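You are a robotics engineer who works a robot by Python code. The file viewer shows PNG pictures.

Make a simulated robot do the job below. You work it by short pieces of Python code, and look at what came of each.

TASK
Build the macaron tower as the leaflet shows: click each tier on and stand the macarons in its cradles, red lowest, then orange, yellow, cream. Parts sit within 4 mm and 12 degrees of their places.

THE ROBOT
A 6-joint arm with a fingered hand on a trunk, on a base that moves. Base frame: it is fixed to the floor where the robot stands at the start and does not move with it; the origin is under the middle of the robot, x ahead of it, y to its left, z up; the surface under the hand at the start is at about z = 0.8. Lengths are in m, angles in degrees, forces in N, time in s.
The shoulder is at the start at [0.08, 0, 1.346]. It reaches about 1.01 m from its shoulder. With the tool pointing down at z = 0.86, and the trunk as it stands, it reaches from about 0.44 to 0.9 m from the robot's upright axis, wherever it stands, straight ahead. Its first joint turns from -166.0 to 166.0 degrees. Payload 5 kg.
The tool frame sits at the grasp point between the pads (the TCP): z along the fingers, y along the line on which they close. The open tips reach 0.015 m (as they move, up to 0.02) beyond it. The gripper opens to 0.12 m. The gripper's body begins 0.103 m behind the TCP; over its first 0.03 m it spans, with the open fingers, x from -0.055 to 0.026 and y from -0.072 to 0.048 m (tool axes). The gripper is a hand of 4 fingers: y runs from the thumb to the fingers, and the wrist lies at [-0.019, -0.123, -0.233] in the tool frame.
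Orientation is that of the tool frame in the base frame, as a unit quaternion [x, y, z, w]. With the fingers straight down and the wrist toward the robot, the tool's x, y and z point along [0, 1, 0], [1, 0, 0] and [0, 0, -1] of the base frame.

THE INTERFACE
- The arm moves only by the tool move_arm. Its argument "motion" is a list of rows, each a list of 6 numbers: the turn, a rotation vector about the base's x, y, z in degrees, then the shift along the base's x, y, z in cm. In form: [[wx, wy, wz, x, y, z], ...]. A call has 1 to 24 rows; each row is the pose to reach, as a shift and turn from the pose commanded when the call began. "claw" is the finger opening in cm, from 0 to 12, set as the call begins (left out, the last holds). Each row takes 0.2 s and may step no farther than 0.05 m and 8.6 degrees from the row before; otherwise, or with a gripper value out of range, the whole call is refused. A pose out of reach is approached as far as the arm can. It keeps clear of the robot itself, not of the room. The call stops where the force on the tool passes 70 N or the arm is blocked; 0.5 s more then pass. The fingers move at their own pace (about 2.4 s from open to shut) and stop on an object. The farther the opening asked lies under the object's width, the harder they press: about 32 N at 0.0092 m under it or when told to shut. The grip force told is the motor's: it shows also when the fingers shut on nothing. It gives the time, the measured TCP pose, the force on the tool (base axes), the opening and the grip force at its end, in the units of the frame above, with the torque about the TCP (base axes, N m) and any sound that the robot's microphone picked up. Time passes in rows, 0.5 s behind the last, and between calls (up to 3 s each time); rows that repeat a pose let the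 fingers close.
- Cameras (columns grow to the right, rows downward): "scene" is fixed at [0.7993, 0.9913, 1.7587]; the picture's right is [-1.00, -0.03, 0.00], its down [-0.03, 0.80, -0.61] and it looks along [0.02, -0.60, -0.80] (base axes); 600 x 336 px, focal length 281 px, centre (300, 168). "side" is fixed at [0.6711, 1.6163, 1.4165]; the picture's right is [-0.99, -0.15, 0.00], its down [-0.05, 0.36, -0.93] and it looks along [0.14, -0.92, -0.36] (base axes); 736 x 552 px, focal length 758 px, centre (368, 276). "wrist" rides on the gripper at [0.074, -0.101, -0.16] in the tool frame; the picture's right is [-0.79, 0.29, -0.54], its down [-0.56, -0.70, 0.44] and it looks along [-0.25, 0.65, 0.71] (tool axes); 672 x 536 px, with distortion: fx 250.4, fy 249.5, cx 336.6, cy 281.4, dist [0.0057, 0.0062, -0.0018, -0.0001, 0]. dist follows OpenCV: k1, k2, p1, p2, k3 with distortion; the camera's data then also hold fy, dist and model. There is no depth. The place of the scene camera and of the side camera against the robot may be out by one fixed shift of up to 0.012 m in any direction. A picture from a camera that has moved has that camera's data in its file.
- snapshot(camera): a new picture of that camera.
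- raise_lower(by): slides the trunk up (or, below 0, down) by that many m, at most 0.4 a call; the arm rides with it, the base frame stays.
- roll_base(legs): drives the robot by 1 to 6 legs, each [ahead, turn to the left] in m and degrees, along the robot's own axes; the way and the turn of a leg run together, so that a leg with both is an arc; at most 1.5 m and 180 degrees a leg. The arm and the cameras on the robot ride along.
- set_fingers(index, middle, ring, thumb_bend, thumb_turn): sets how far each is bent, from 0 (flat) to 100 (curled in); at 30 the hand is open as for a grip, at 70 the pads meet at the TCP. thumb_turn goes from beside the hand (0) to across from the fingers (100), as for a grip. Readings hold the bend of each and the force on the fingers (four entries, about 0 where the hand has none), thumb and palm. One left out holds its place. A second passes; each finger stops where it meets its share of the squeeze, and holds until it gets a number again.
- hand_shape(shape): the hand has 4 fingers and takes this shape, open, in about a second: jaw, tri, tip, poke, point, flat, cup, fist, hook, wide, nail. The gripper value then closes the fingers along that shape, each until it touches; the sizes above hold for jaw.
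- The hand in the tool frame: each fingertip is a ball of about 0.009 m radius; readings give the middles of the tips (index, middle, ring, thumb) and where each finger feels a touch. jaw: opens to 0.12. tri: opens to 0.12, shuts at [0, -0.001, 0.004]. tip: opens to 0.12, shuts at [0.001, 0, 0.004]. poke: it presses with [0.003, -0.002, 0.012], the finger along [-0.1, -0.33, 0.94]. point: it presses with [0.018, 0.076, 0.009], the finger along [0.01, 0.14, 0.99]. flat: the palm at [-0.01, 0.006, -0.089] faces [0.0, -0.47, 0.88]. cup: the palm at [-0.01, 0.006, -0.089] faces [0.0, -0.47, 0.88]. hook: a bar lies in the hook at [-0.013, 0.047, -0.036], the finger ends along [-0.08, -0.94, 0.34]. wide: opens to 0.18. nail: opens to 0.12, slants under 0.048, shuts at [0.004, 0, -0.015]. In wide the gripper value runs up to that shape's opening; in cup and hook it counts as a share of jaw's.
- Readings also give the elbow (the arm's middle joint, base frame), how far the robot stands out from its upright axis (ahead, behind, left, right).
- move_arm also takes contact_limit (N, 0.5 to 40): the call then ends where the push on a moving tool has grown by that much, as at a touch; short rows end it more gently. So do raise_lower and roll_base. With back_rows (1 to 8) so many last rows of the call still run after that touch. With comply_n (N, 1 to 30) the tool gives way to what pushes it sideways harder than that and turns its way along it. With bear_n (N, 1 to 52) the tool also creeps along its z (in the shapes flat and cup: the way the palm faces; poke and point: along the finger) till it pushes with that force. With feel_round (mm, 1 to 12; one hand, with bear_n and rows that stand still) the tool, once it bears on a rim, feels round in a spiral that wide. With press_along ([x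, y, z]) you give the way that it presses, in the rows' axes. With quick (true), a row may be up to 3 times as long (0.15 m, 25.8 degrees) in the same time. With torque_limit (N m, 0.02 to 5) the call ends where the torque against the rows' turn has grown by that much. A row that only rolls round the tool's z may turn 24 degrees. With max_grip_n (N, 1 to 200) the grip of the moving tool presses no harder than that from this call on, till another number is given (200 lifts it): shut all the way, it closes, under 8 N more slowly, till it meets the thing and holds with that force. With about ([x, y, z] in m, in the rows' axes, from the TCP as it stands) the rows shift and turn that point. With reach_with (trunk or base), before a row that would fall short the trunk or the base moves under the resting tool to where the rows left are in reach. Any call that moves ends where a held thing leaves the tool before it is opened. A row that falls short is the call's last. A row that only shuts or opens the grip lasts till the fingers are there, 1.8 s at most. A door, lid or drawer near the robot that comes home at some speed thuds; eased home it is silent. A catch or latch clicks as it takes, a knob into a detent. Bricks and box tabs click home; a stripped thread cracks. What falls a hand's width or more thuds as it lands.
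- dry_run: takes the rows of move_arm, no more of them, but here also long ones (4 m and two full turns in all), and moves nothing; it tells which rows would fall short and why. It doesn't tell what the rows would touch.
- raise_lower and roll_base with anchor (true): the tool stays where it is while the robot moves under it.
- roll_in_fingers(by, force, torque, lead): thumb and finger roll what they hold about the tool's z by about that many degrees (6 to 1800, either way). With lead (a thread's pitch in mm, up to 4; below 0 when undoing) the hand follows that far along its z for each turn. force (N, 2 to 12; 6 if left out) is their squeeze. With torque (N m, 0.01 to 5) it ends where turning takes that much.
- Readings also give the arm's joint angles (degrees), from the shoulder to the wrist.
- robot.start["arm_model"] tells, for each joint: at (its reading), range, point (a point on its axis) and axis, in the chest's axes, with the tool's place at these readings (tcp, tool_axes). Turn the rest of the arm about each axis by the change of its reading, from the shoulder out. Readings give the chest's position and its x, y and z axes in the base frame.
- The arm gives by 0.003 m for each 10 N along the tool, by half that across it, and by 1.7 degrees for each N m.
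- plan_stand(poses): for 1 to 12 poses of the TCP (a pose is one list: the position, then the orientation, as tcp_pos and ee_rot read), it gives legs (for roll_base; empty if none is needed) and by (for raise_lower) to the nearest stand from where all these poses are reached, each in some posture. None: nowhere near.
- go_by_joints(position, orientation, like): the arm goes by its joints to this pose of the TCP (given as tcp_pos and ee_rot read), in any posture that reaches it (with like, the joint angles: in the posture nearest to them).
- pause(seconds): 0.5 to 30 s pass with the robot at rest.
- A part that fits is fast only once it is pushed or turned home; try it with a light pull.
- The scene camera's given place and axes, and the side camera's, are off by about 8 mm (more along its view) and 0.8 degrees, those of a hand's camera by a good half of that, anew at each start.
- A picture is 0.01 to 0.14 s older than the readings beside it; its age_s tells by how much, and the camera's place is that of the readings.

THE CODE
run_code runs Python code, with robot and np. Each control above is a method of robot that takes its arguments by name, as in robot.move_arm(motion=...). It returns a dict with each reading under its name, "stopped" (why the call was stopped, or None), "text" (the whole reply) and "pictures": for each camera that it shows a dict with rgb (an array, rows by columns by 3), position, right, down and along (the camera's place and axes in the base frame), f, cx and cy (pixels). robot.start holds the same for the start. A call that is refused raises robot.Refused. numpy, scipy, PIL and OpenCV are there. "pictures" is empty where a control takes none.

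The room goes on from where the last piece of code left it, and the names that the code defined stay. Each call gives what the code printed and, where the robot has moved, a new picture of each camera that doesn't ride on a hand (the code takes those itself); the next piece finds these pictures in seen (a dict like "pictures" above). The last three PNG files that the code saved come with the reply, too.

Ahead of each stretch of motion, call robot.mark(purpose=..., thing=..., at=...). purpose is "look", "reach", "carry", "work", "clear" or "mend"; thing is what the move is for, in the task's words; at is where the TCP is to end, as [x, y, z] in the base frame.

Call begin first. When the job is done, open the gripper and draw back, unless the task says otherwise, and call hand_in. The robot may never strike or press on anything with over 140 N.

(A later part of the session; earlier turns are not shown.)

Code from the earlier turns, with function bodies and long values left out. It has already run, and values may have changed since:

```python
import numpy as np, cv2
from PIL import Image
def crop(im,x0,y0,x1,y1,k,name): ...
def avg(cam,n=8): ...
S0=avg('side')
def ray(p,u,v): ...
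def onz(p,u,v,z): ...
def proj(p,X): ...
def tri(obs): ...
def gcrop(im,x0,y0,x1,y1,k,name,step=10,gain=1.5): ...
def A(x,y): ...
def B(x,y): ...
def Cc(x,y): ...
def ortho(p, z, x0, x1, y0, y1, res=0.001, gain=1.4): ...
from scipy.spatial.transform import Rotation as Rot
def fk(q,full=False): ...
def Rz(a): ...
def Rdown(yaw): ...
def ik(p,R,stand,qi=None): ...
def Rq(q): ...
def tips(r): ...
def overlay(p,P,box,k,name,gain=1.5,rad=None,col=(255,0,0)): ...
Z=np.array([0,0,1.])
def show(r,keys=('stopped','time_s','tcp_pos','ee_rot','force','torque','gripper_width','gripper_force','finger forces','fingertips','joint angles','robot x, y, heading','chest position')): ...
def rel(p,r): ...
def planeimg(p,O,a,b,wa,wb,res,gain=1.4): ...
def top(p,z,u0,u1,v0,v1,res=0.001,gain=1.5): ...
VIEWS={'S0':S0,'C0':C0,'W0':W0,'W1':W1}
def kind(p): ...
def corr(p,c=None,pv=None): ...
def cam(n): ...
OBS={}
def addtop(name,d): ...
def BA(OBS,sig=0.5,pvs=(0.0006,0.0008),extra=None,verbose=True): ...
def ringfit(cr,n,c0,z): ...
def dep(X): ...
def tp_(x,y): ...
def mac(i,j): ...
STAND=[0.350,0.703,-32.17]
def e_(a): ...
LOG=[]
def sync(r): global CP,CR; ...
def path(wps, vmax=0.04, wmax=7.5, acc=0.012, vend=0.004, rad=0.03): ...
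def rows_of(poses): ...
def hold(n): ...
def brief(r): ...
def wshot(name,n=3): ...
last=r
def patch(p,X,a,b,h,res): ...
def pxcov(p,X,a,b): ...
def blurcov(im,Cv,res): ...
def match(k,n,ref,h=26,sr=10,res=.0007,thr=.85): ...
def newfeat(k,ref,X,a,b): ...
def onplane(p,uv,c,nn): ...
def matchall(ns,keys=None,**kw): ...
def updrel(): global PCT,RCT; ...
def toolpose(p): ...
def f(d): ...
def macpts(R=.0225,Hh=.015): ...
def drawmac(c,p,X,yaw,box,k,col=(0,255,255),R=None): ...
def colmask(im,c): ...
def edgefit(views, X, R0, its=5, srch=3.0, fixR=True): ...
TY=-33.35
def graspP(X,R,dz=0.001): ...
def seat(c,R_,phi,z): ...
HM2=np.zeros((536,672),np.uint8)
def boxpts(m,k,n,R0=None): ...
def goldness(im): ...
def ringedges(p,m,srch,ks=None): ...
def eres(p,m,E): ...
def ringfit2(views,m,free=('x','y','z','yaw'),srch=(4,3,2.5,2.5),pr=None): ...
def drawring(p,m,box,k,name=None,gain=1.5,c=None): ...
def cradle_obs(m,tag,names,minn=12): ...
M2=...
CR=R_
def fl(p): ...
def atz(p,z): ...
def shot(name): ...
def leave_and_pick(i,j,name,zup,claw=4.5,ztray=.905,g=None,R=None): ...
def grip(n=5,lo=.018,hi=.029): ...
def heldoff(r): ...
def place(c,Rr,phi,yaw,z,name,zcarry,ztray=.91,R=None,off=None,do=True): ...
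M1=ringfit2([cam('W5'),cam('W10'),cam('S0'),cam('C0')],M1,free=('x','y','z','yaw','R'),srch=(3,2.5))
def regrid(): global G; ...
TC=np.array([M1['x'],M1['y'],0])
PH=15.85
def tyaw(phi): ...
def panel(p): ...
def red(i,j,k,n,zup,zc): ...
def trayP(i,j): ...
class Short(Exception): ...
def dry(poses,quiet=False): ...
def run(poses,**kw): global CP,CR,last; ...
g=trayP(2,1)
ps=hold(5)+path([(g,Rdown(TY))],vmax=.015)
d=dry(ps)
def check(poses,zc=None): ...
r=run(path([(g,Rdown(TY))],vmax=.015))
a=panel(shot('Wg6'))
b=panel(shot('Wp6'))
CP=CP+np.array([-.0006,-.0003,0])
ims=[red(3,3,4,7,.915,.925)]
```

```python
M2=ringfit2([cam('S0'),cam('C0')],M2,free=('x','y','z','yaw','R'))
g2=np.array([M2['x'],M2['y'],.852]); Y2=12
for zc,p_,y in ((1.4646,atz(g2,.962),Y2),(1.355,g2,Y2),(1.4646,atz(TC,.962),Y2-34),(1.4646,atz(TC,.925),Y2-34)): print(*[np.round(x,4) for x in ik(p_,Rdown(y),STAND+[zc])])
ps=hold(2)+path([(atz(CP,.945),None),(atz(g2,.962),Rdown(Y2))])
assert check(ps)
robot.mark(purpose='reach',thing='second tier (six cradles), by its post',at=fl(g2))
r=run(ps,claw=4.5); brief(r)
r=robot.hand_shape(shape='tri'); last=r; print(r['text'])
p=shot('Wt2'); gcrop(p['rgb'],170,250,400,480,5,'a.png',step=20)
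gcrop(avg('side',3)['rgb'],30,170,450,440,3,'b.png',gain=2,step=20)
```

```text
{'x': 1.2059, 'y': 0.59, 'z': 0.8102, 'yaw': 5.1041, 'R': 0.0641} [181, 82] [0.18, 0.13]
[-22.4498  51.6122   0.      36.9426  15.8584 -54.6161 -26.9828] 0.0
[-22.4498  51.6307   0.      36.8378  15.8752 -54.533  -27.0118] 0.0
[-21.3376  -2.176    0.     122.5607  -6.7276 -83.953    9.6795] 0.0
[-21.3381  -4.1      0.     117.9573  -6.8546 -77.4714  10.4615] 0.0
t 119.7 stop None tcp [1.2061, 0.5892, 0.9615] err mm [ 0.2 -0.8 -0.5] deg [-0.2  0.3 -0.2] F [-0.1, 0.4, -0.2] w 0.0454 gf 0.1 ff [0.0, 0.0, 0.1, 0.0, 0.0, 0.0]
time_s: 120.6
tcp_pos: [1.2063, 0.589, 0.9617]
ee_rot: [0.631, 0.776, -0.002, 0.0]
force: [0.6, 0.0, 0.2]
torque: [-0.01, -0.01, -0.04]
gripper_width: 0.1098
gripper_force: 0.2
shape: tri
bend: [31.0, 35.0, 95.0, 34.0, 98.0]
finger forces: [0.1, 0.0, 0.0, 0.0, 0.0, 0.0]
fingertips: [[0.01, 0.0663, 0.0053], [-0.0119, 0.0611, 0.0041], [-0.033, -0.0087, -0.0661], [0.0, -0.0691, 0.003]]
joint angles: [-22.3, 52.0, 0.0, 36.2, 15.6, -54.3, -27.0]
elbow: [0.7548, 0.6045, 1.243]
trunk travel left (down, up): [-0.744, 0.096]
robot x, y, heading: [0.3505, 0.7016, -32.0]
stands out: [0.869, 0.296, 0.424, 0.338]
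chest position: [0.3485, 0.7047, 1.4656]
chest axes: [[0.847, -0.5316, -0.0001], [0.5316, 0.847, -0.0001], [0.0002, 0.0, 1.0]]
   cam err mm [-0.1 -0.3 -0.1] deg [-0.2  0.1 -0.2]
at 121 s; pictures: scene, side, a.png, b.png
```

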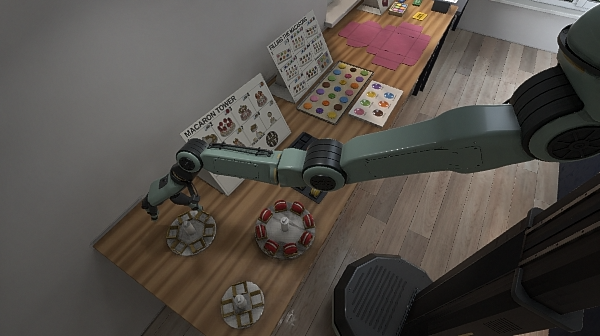

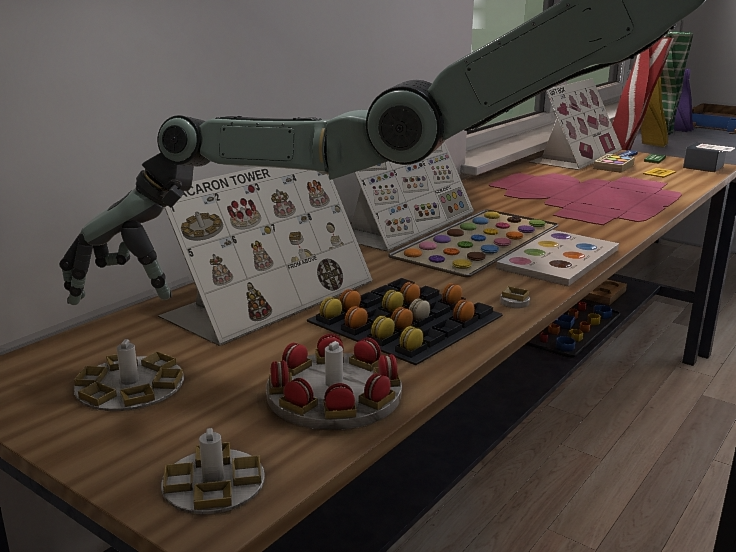

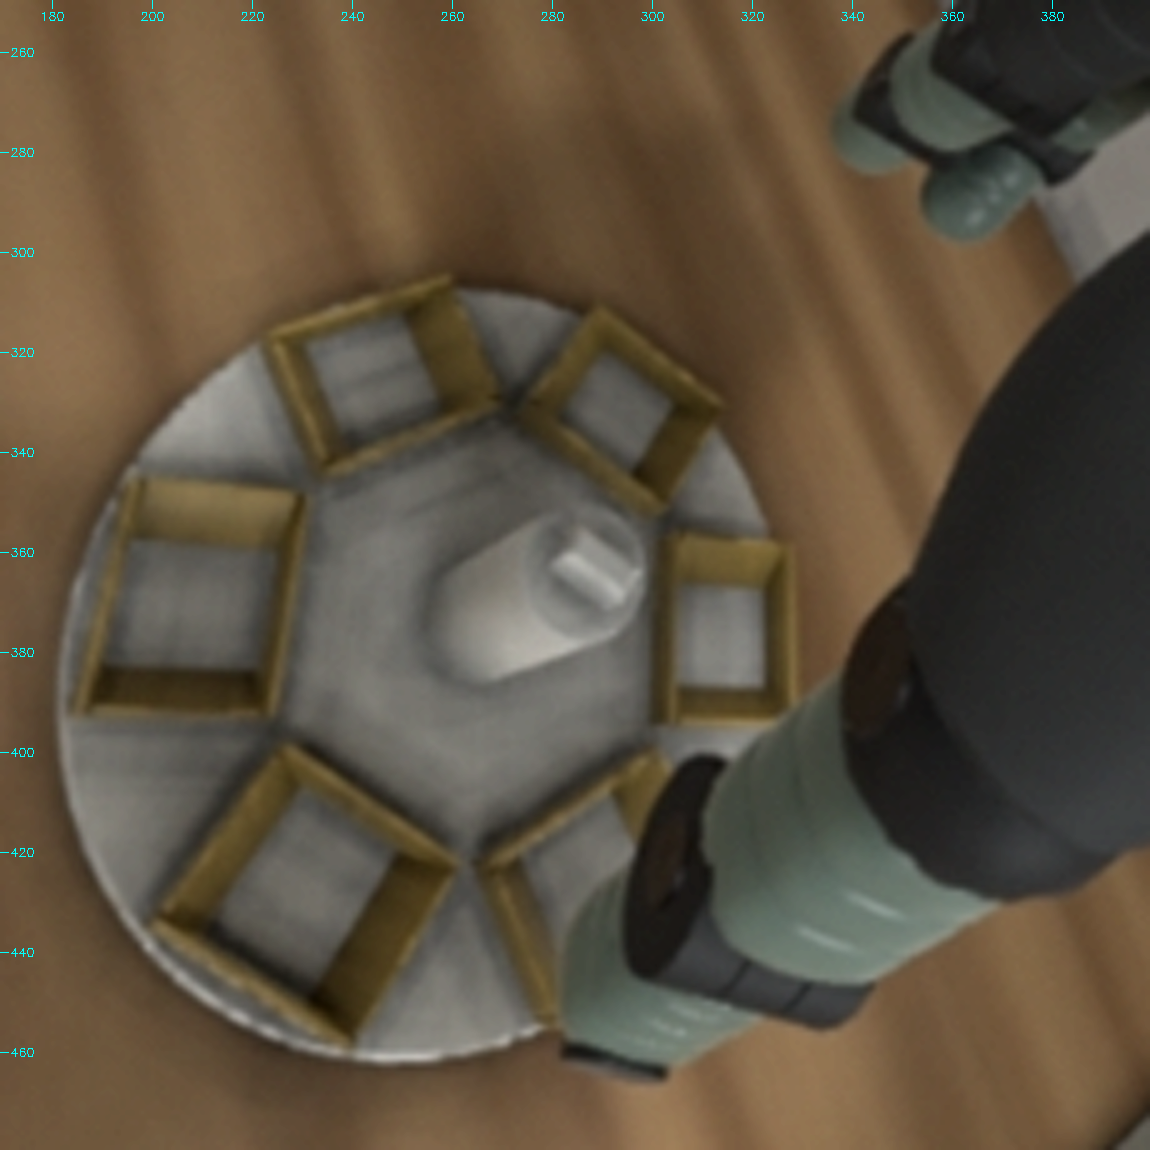

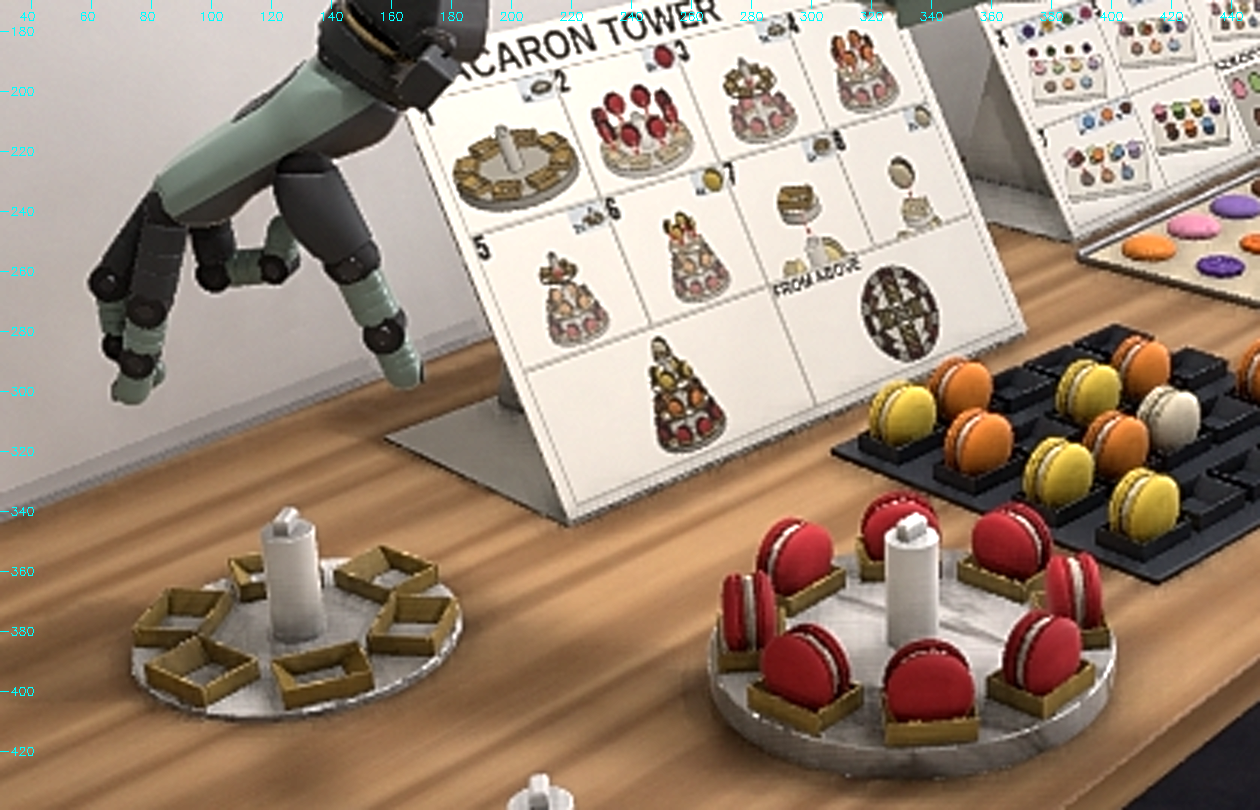

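```python
HM=np.zeros((536,672),np.uint8); cv2.fillPoly(HM,[np.array([(672,250),(560,232),(470,203),(410,203),(330,270),(322,330),(335,370),(300,398),(275,470),(330,475),(420,430),(490,385),(590,510),(640,536),(672,536)])],255); HMopen=HM
ringfit2([cam('Wt2')],M2,free=('x','y','z','yaw'))
cradle_obs(M2,'t2_',['Wt2']); BA(OBS,sig=.3)
M2=ringfit2([cam('Wt2'),cam('S0'),cam('C0')],M2,free=('x','y','z','yaw','R'))
M1=ringfit2([cam('W5'),cam('W10'),cam('S0'),cam('C0')],M1,free=('x','y','z','yaw','R'),srch=(3,2.5))
def drawpost(c,p,m,box,k,hp=.0625,keyyaw=None,rp=.0142):
    t=np.linspace(0,2*np.pi,60); Rm=Rot.from_rotvec(np.radians([m.get('tx',0),m.get('ty',0),0])).as_matrix(); o=np.array([m['x'],m['y'],m['z']])
    def pl(Q,col): cv2.polylines(c,[((proj(p,Q@Rm.T+o)-box[:2]+.5)*k*16).astype(np.int32)],True,col,1,cv2.LINE_AA,4)
    for z in (0,hp): pl(np.c_[rp*np.cos(t),rp*np.sin(t),z+0*t],(255,0,0))
    if keyyaw is not None:
        for z in (hp,hp+.008): pl(np.array([(sx*.009,sy*.004,z) for sx,sy in ((-1,-1),(1,-1),(1,1),(-1,1))])@Rz(keyyaw).T,(0,0,255))
box=np.array((240,335,320,400)); c=gcrop(VIEWS['Wt2']['rgb'],*box,10,None,gain=1.7); drawpost(c,cam('Wt2'),M2,box,10,keyyaw=M2['yaw']+90)
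box=np.array((105,330,150,395)); c2=gcrop(S0['rgb'],*box,10,None,gain=1.7); drawpost(c2,cam('S0'),M2,box,10,keyyaw=M2['yaw']+90)
Image.fromarray(np.hstack([c,c2])).save('a.png')
box=np.array((290,265,370,330)); c=gcrop(VIEWS['W5']['rgb'],*box,10,None,gain=1.3); drawpost(c,cam('W5'),M1,box,10,keyyaw=M1['yaw']+45)
box=np.array((310,332,355,397)); c2=gcrop(S0['rgb'],*box,10,None,gain=1.7); drawpost(c2,cam('S0'),M1,box,10,keyyaw=M1['yaw']+45)
Image.fromarray(np.hstack([c,c2])).save('b.png')
Sn=corr(avg('side',4)); print(np.abs(Sn['rgb'][395:432,262:405].astype(int)-VIEWS['Sx']['rgb'][395:432,262:405]).mean()); ringfit2([Sn],M1,free=('x','y','yaw'),srch=(2.5,2))
```

```text
{'x': 1.206, 'y': 0.59, 'z': 0.8092, 'yaw': 5.1706} [151] [0.28]
C0 59 med 0.10 max 0.56 
S0 61 med 0.07 max 0.65 
W0 28 med 0.05 max 0.20 [ 0.05 -0.09  0.12 -0.02 -0.02 -0.01]
W1 42 med 0.05 max 0.32 [-0.05  0.12 -0.55  0.03 -0.01  0.03]
W10 24 med 0.08 max 0.15 [ 0.1  -0.08 -0.1   0.02 -0.   -0.01]
W2 24 med 0.05 max 0.14 [-0.45  0.2   0.47 -0.03  0.02 -0.  ]
W3 8 med 0.09 max 0.13 [ 0.37 -0.35 -0.04  0.   -0.   -0.  ]
W5 12 med 0.19 max 0.41 [ 0.59  0.13 -0.05  0.   -0.   -0.01]
W6 4 med 0.18 max 0.28 [-0.29 -0.12  0.34  0.01 -0.   -0.  ]
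W7 4 med 0.23 max 0.38 [-0.28  0.14 -0.19 -0.01  0.01  0.01]
Wt2 4 med 0.09 max 0.19 [-0.02  0.03 -0.01  0.    0.   -0.  ]
S [ 2.3 -2.7 -5.6] [-0.18  0.48  0.03] sd [1.9 3.8 2. ] [0.07 0.08 0.08]
C [-0.1  3.5 -3.9] [-0.68 -0.08 -0.02] sd [2.7 3.7 3.1] [0.15 0.14 0.09]
W [ 2.6 -4.7  5.7] [-0.17  0.14 -0.4 ] sd [2.  1.7 2.6] [0.07 0.06 0.05]
{'x': 1.2057, 'y': 0.5903, 'z': 0.8104, 'yaw': 5.1408, 'R': 0.0639} [157, 180, 81] [0.32, 0.19, 0.15]
{'x': 0.8689, 'y': 0.5694, 'z': 0.8203, 'yaw': 15.8328, 'R': 0.0858} [186, 241, 246, 114] [0.3, 0.3, 0.28, 0.18]
9.076293076293076
{'x': 0.8689, 'y': 0.5698, 'yaw': 15.6851} [148] [0.23]
at 121 s; pictures: a.png, b.png
```

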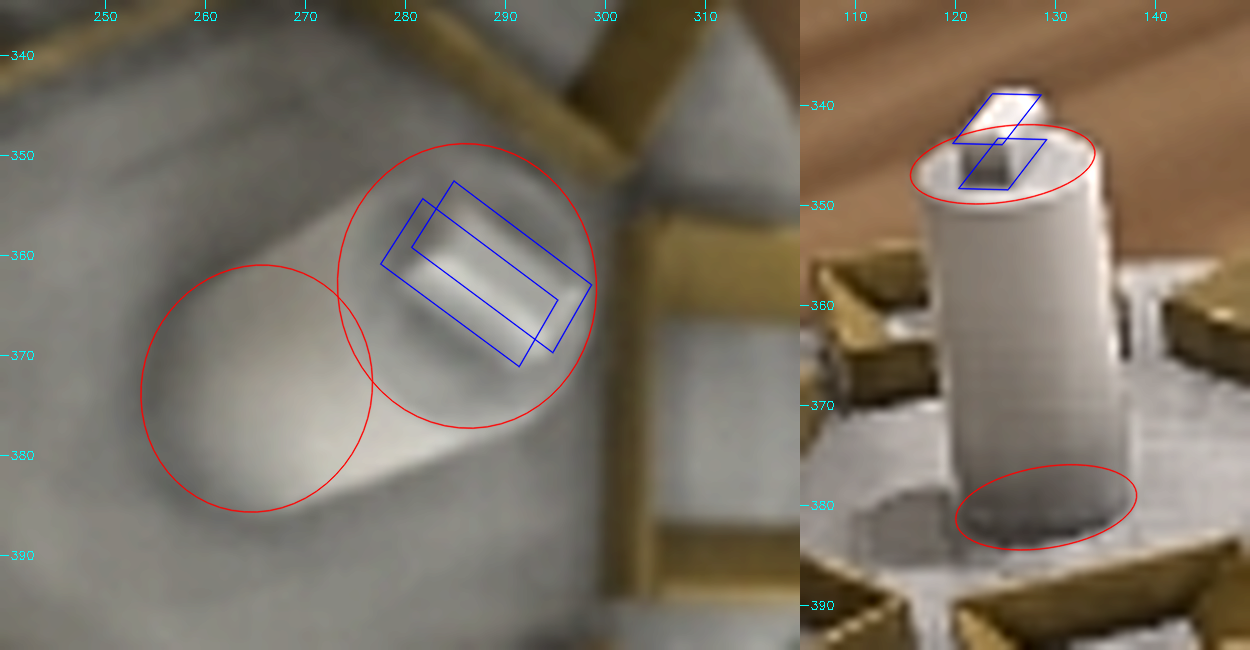

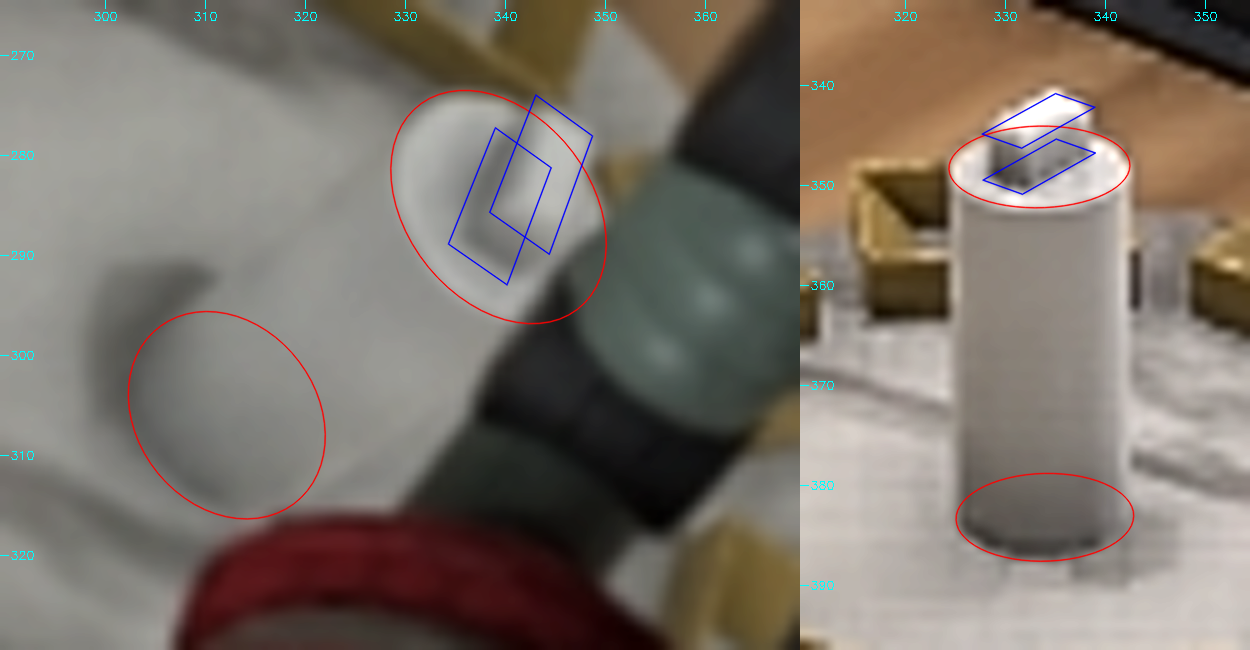

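```python
def trunk(by,**kw):
    global CP,last
    z0=last['chest position'][2]
    r=robot.raise_lower(by=by,**kw); last=r
    if not kw.get('anchor'): CP=CP+Z*by
    LOG.append(dict(cp=CP.copy(),cr=CR.copy(),**{k:v for k,v in r.items() if k!='pictures'}))
    brief(r); print('   chest',r['chest position'],round(r['chest position'][2]-z0,4))
    if r['stopped']: raise Short('trunk')
    return r
r=trunk(-0.11)
r=run(hold(2),claw=0,max_grip_n=22); print(r['text'])
p=shot('Wt2g'); gcrop(p['rgb'],170,200,430,460,4,'a.png',step=20)
gcrop(avg('side',3)['rgb'],40,270,220,420,6,'b.png',gain=2,step=20)
```

```text
t 122.6 stop None tcp [1.2053, 0.5894, 0.8533] err mm [-0.6 -0.6  1.3] deg [-0.2  0.1 -0.2] F [0.2, 0.9, -0.8] w 0.1192 gf 0.1 ff [0.0, 0.0, 0.1, 0.1, 0.0, 0.0]
   chest [0.3493, 0.7047, 1.3544] -0.1112
time_s: 128.0
tcp_pos: [1.2056, 0.5883, 0.8502]
ee_rot: [0.631, 0.776, -0.002, 0.0]
force: [-0.4, -0.2, 0.8]
mean force: [0.02, 0.0, -0.01]
torque: [0.02, -0.03, 0.0]
gripper_width: 0.0182
gripper_force: 16.0
shape: tri
bend: [60.0, 74.0, 100.0, 61.0, 100.0]
finger forces: [0.8, 0.1, 0.0, 0.0, 3.2, 0.1]
fingertips: [[0.0103, 0.0246, 0.004], [-0.012, -0.0056, -0.0003], [-0.0333, -0.0051, -0.0787], [0.0013, -0.0153, 0.0012]]
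touch: [[0.0105, 0.0163, 0.0036], -, -, [0.0001, -0.0096, 0.0007]]
joint angles: [-22.3, 52.0, 0.0, 36.2, 15.6, -54.4, -27.0]
elbow: [0.7562, 0.6053, 1.1375]
joints allow a turn about the tool's z of: [60.0, -10.0]
trunk travel left (down, up): [-0.633, 0.207]
robot x, y, heading: [0.3505, 0.7016, -32.0]
stands out: [0.856, 0.296, 0.416, 0.338]
chest position: [0.3495, 0.7045, 1.3544]
chest axes: [[0.847, -0.5317, 0.0], [0.5317, 0.847, 0.0], [0.0, 0.0, 1.0]]
stopped in row 2: the held thing left the tool; the commanded pose is now the measured one
   cam err mm [0.8 2.2 1.9] deg [0.  0.1 0. ]
at 128 s; pictures: scene, side, a.png, b.png
```

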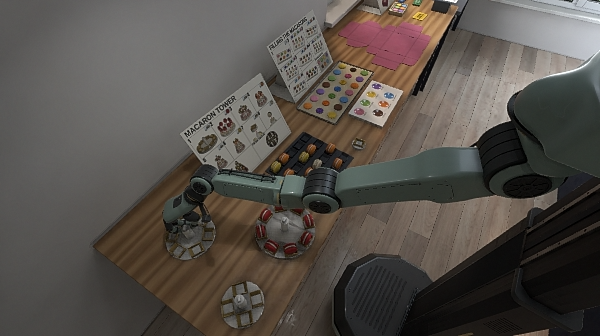

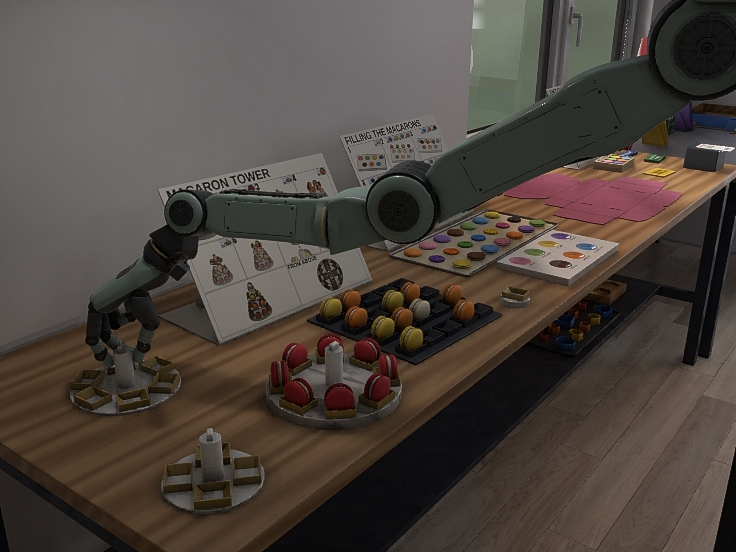

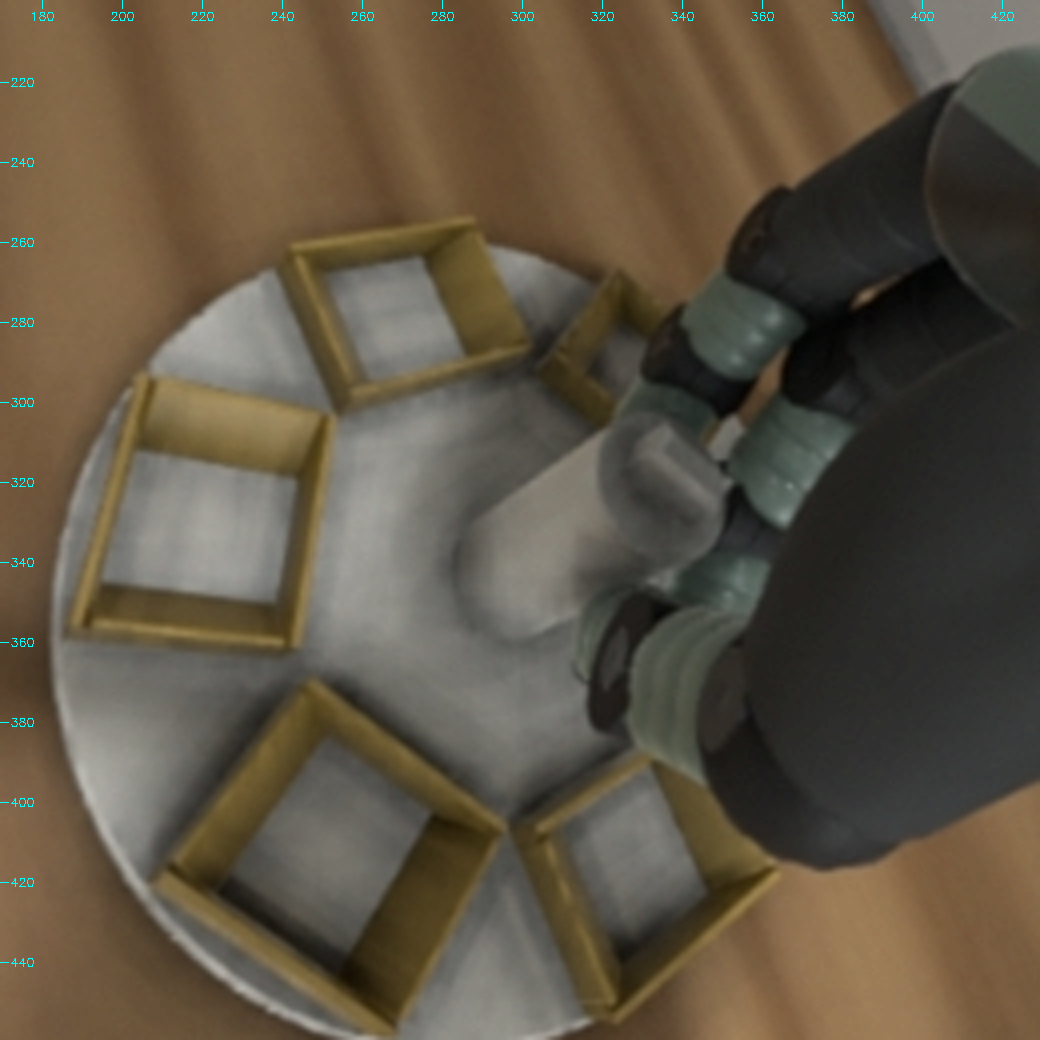

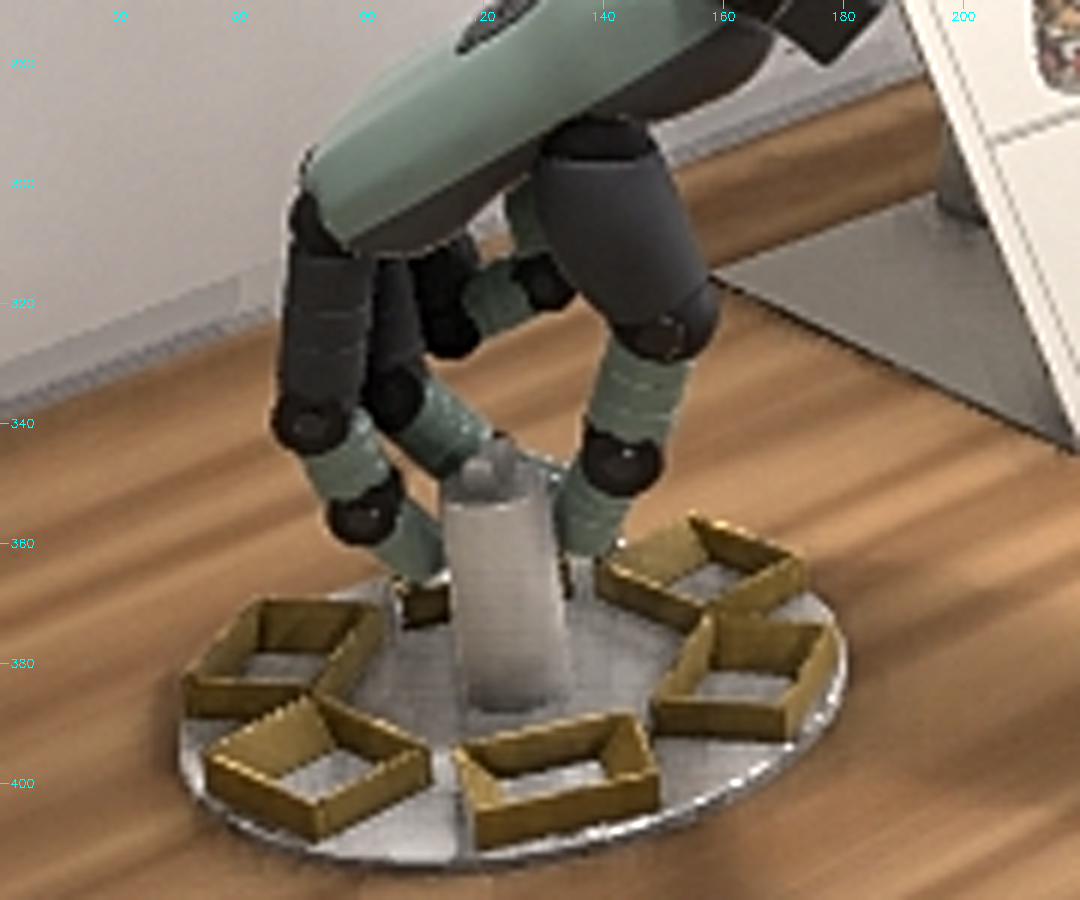

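```python
HM=HM2
p=shot('Wt2h'); Sn=corr(avg('side',4)); Cn=corr(avg('scene',4))
m=dict(M2); m['x']+=.002; m['y']+=.012; m['yaw']-=5
m=ringfit2([cam('Wt2h'),Sn,Cn],m,free=('x','y','yaw'),srch=(7,5,4,3,2.5))
m=ringfit2([cam('Wt2h'),Sn,Cn],m,free=('x','y','z','yaw'),srch=(3,2.5))
box=np.array((170,220,400,470)); c=drawring(cam('Wt2h'),m,box,4); drawpost(c,cam('Wt2h'),m,box,4,keyyaw=m['yaw']+90); Image.fromarray(c).save('a.png')
tP,tR=toolpose(p); print(tP,tR.T@(np.array([m['x'],m['y'],m['z']])-tP))
```

```text
cam err mm [0.8 2.2 1.9] deg [0.  0.1 0. ]
{'x': 1.2055, 'y': 0.604, 'yaw': 3.7079} [222, 152, 66] [0.38, 0.35, 0.36]
{'x': 1.2056, 'y': 0.604, 'z': 0.8102, 'yaw': 3.7116} [217, 154, 66] [0.35, 0.36, 0.37]
[1.20640358 0.59051347 0.85205727] [0.01345687 0.00215031 0.04184524]
at 128 s; pictures: a.png
```

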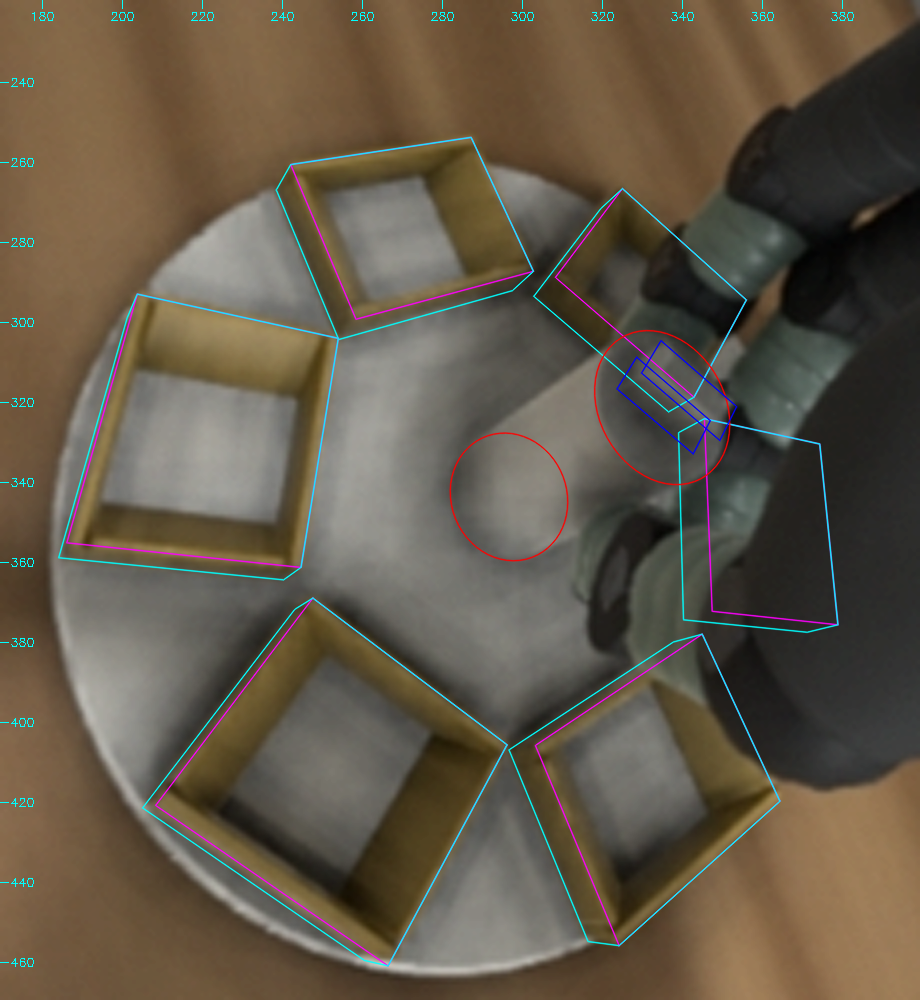

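```python
M2=m; CP=tP*.6+CP*.4; CR=Rdown(Y2)@np.eye(3); CR=Rot.from_matrix(np.array([tR,Rq(last['ee_rot'])])).mean().as_matrix()
g2=np.array([M2['x'],M2['y'],.862])+.001*e_(Y2)
robot.mark(purpose='mend',thing='second tier: grip its post anew with the fingertip pinch',at=fl(g2))
ps=hold(5)+path([(CP+Z*.02,None,.01),(atz(g2,.90),Rdown(Y2))],vmax=.02)
assert check(ps)
r=run(ps,claw=7); brief(r)
r=robot.hand_shape(shape='tip'); last=r; brief(r)
p=shot('Wt2i'); Sn=corr(avg('side',4)); Cn=corr(avg('scene',4)); HM=HMopen
m=ringfit2([cam('Wt2i'),Sn,Cn],M2,free=('x','y','yaw'),srch=(4,3,2.5)); ringfit2([cam('Wt2i')],M2,free=('x','y','yaw'),srch=(4,3,2.5))
box=np.array((170,220,400,470)); c=drawring(cam('Wt2i'),m,box,4); drawpost(c,cam('Wt2i'),m,box,4,keyyaw=m['yaw']+90); Image.fromarray(c).save('a.png')
tP,tR=toolpose(p); print(tP,CP,tR.T@(np.array([m['x'],m['y'],m['z']])-tP))
```

```text
t 132.4 stop None tcp [1.2076, 0.604, 0.8996] err mm [ 1.  -0.2 -0.4] deg [-0.2  0.1 -0.2] F [-0.9, -0.4, -1.1] w 0.0703 gf 0.1 ff [0.0, 0.0, 0.0, 0.1, 0.1, 0.0]
t 133.3 stop None tcp [1.2063, 0.6038, 0.8998] err mm [-0.3 -0.4 -0.2] deg [-0.2  0.1 -0.2] F [0.3, 0.8, -0.1] w 0.1135 gf 0.1 ff [0.0, 0.0, 0.0, 0.0, 0.0, 0.0]
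   cam err mm [-0.8  0.5 -1. ] deg [-0.2  0.2 -0.2]
{'x': 1.2043, 'y': 0.6045, 'yaw': 3.8348} [134, 176, 91] [0.81, 0.4, 0.42]
{'x': 1.2036, 'y': 0.6049, 'yaw': 3.9429} [125] [0.39]
[1.20582666 0.60470351 0.89896434] [1.2065869  0.60420451 0.9       ] [ 0.00037958 -0.00116392  0.08879717]
at 134 s; pictures: scene, side, a.png
```

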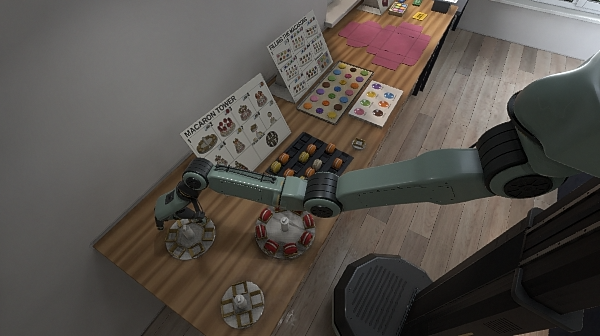

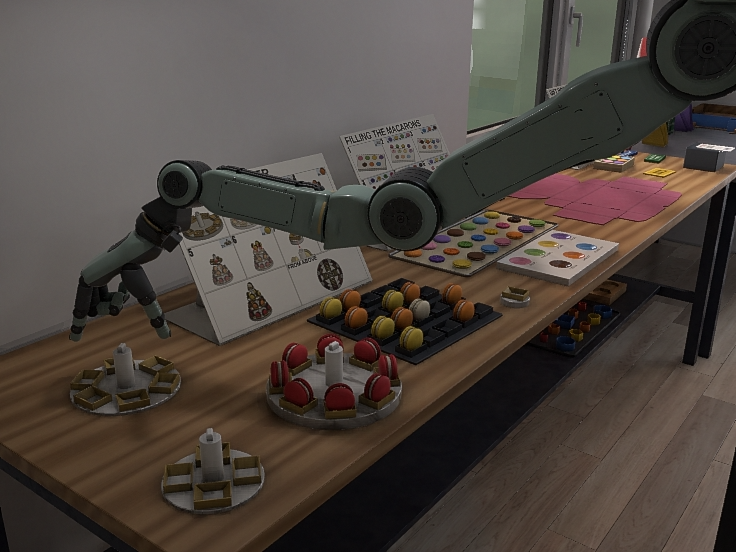

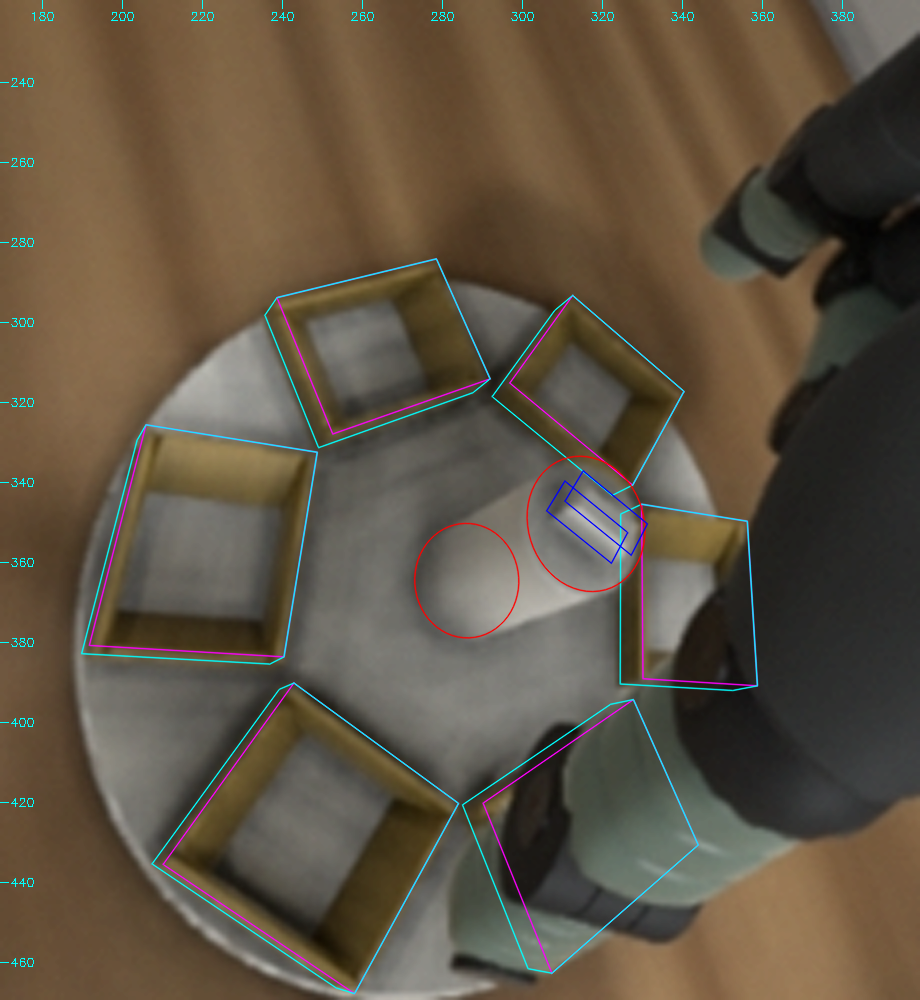

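```python
M2=m
r=run(path([(atz(CP,.863),None)],vmax=.008),claw=4.5); brief(r)
r=run(hold(2),claw=0,max_grip_n=10); print(r['text'])
HM=HM2
p=shot('Wt2j'); Sn=corr(avg('side',4)); Cn=corr(avg('scene',4))
m=ringfit2([cam('Wt2j')],M2,free=('x','y','z','yaw'),srch=(4,3,2.5))
box=np.array((170,220,400,470)); c=drawring(cam('Wt2j'),m,box,4); drawpost(c,cam('Wt2j'),m,box,4,keyyaw=m['yaw']+90); Image.fromarray(c).save('a.png')
tP,tR=toolpose(p); print(tP,CP,tR.T@(np.array([m['x'],m['y'],m['z']])-tP))
gcrop(Sn['rgb'],40,270,220,420,6,'b.png',gain=2,step=20)
```

```text
t 135.0 stop None tcp [1.2068, 0.6033, 0.8636] err mm [ 0.2 -0.9  0.6] deg [-0.2  0.1 -0.2] F [0.3, 0.6, -0.9] w 0.0534 gf 5.1 ff [0.0, 0.0, 0.1, 0.0, 0.0, 0.1]
time_s: 137.2
tcp_pos: [1.2068, 0.6033, 0.8636]
ee_rot: [0.631, 0.776, -0.002, 0.0]
force: [0.7, 0.2, -0.3]
mean force: [0.28, -0.02, 0.18]
torque: [-0.01, 0.01, -0.04]
gripper_width: 0.021
gripper_force: 10.0
shape: tip
bend: [63.0, 98.0, 100.0, 62.0, 100.0]
finger forces: [9.4, 0.0, 0.1, 0.0, 9.0, 0.0]
fingertips: [[0.0019, 0.0181, 0.0055], [-0.0118, -0.0041, -0.0645], [-0.0332, -0.008, -0.0735], [-0.0002, -0.0233, 0.0047]]
touch: [[0.0026, 0.0122, 0.0046], -, -, [0.0015, -0.016, 0.0039]]
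joint angles: [-23.5, 50.8, 0.0, 40.6, 14.2, -57.1, -24.5]
elbow: [0.7545, 0.6128, 1.1286]
joints allow a turn about the tool's z of: [60.0, -10.0]
trunk travel left (down, up): [-0.633, 0.207]
robot x, y, heading: [0.3505, 0.7016, -32.0]
stands out: [0.848, 0.296, 0.421, 0.338]
chest position: [0.3497, 0.7046, 1.3544]
chest axes: [[0.847, -0.5316, -0.0002], [0.5316, 0.847, -0.0001], [0.0002, 0.0, 1.0]]
   cam err mm [-1.8  0.9 -1.6] deg [-0.2  0.2 -0.3]
{'x': 1.2024, 'y': 0.6038, 'z': 0.8062, 'yaw': 4.0533} [154] [0.28]
[1.20475166 0.60506351 0.86144194] [1.2065869  0.60420451 0.863     ] [-0.00063445 -0.00235763  0.05526542]
at 137 s; pictures: scene, side, a.png, b.png
```

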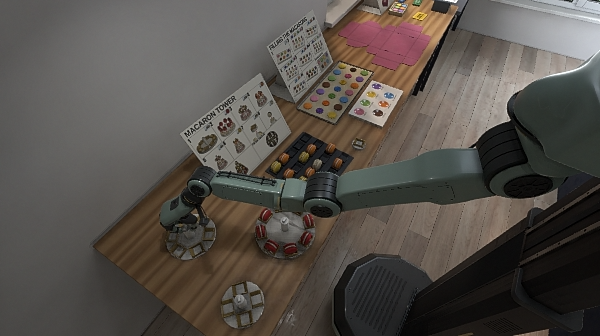

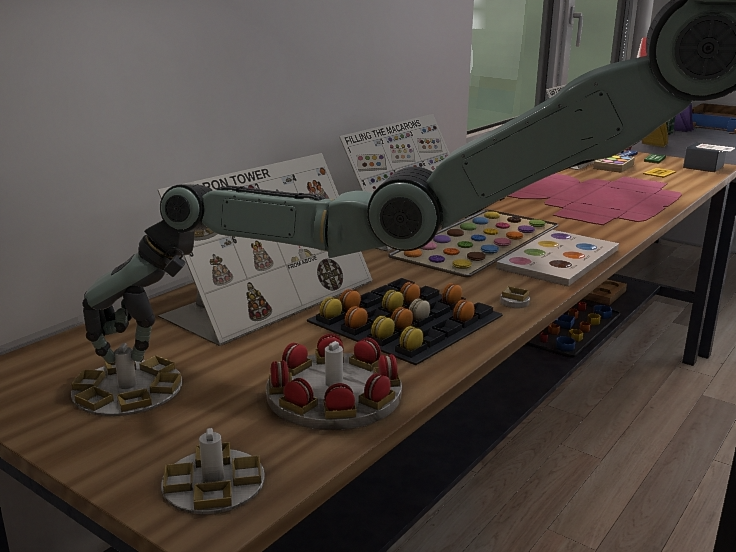

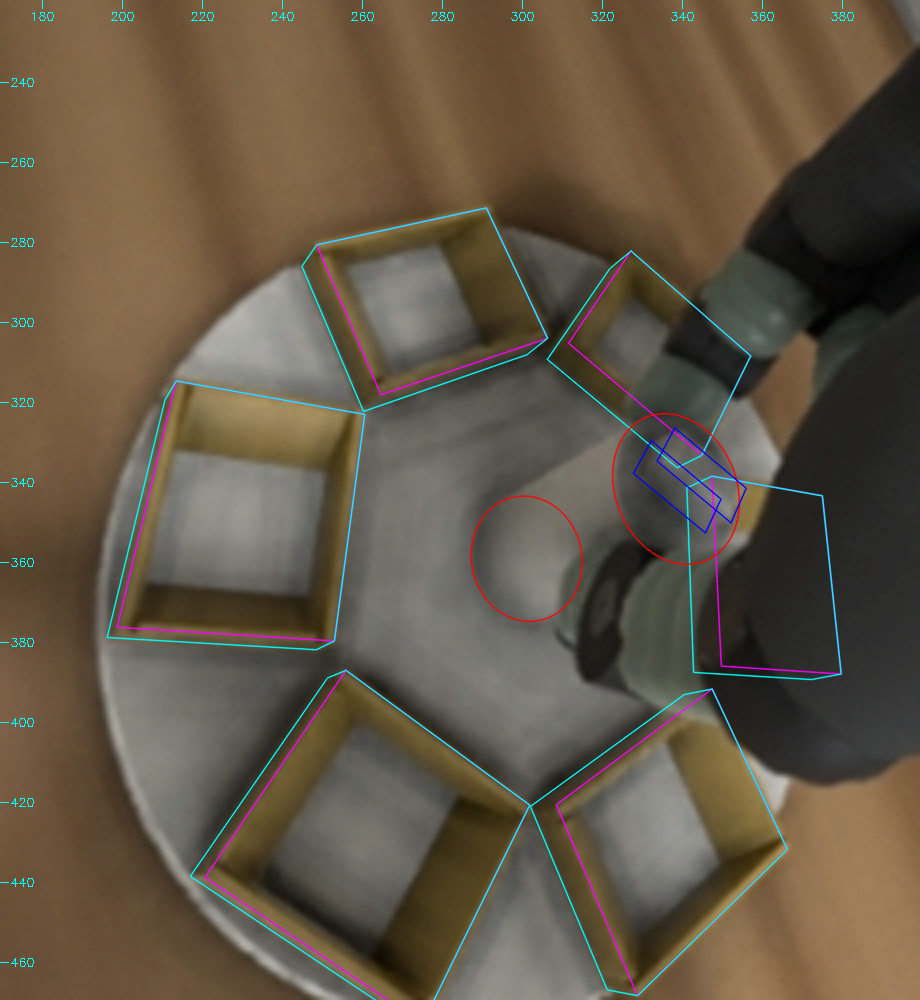

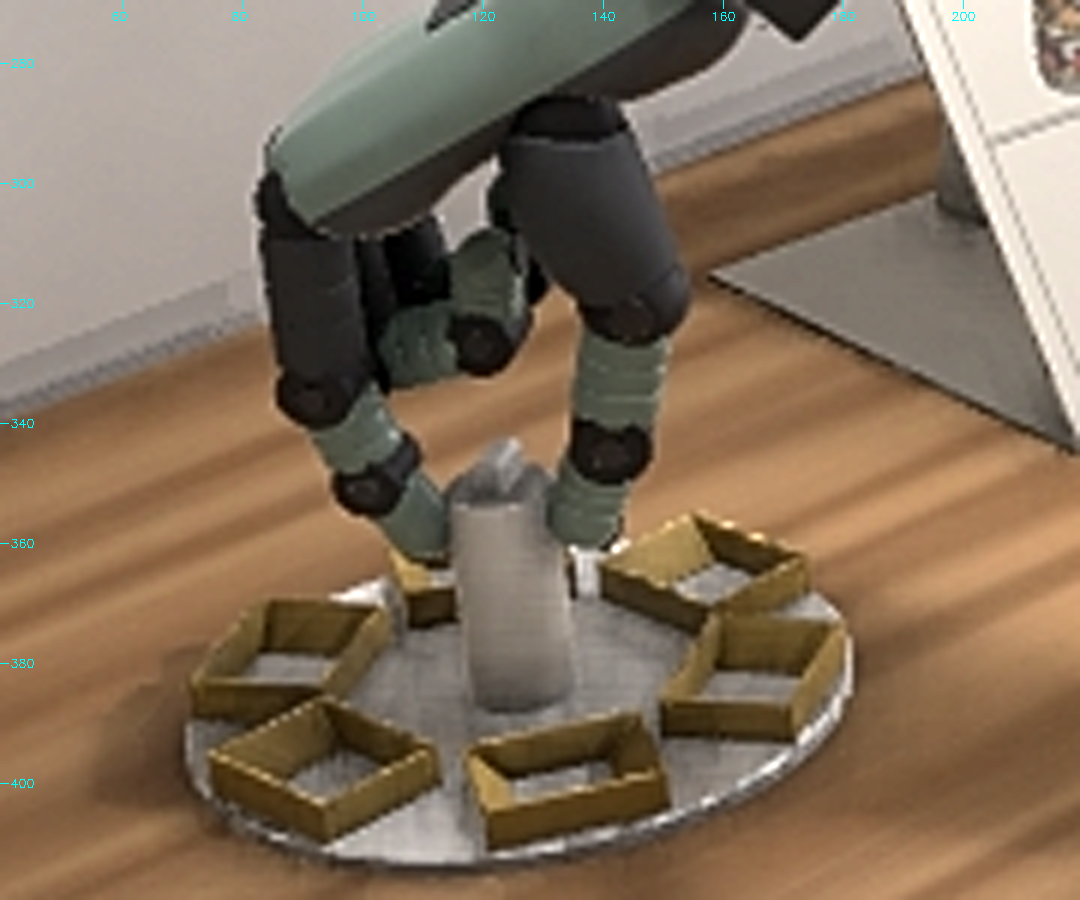

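```python
TC=np.array([M1['x'],M1['y'],0])
YP=Y2-(M2['yaw']+90-(M1['yaw']+45))-0.2; RP=Rdown(YP); print(YP)
off=np.array([0,-.0024,0]); hp=atz(TC,.963)-RP@off
robot.mark(purpose='carry',thing='second tier onto the post of the base',at=fl(atz(hp,.941)))
r=trunk(0.115); print(r['force'],r['fingertips'])
assert r['finger forces'][0]>5
ps=path([(atz(hp,.978),RP,.012),(hp,None)],vmax=.03,acc=.008)
assert check(ps)
r=run(ps); brief(r); print(r['fingertips'])
p=shot('Wt2k'); Sn=corr(avg('side',4)); Cn=corr(avg('scene',4))
m=dict(M2,x=TC[0],y=TC[1],z=M2['z']+.1,yaw=M1['yaw']-45,tx=0,ty=0)
m=ringfit2([cam('Wt2k'),Sn,Cn],m,free=('x','y','z','yaw','tx','ty'),srch=(6,4,3,2.5))
box=np.array((130,180,430,500)); c=drawring(cam('Wt2k'),m,box,3); drawpost(c,cam('Wt2k'),m,box,3,keyyaw=m['yaw']+90); Image.fromarray(c).save('a.png')
box=np.array((250,260,420,435)); c=drawring(Sn,m,box,6,gain=2); drawpost(c,Sn,m,box,6,keyyaw=m['yaw']+90); Image.fromarray(c).save('b.png')
```

```text
-21.202035279826728
t 139.2 stop None tcp [1.2061, 0.6038, 0.9773] err mm [-0.5 -0.4 -0.7] deg [-0.2  0.1 -0.2] F [-0.6, -0.8, -2.3] w 0.0209 gf 10.3 ff [9.1, 0.1, 0.0, 0.0, 9.1, 0.1]
    ['touch: [[0.0024, 0.0123, 0.0042], -, -, [0.0012, -0.0159, 0.0039]]']
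   chest [0.3501, 0.706, 1.4673] 0.1129
[-0.6, -0.8, -2.3] [[0.0019, 0.0181, 0.0055], [-0.0114, -0.0023, -0.0689], [-0.0333, -0.0065, -0.0781], [-0.0002, -0.0233, 0.0047]]
t 142.9 stop None tcp [0.8707, 0.5667, 0.9625] err mm [-0.4 -1.9 -0.5] deg [0.  0.2 0. ] F [0.8, 1.0, -1.9] w 0.0211 gf 10.2 ff [10.0, 0.0, 0.0, 0.0, 10.0, 0.1]
    ['touch: [[0.0022, 0.0119, 0.005], -, -, [0.0017, -0.0161, 0.0033]]']
[[0.0019, 0.0181, 0.0055], [-0.0114, -0.0023, -0.0689], [-0.0329, -0.0052, -0.0768], [0.0013, -0.0226, 0.0033]]
   cam err mm [ 0.7 -1.2 -0. ] deg [0.1 0.2 0.2]
{'x': 0.869, 'y': 0.5696, 'z': 0.9082, 'yaw': -29.0957, 'tx': 1.0831, 'ty': -0.2504} [214, 167, 65] [0.2, 0.39, 0.24]
at 143 s; pictures: scene, side, a.png, b.png
```

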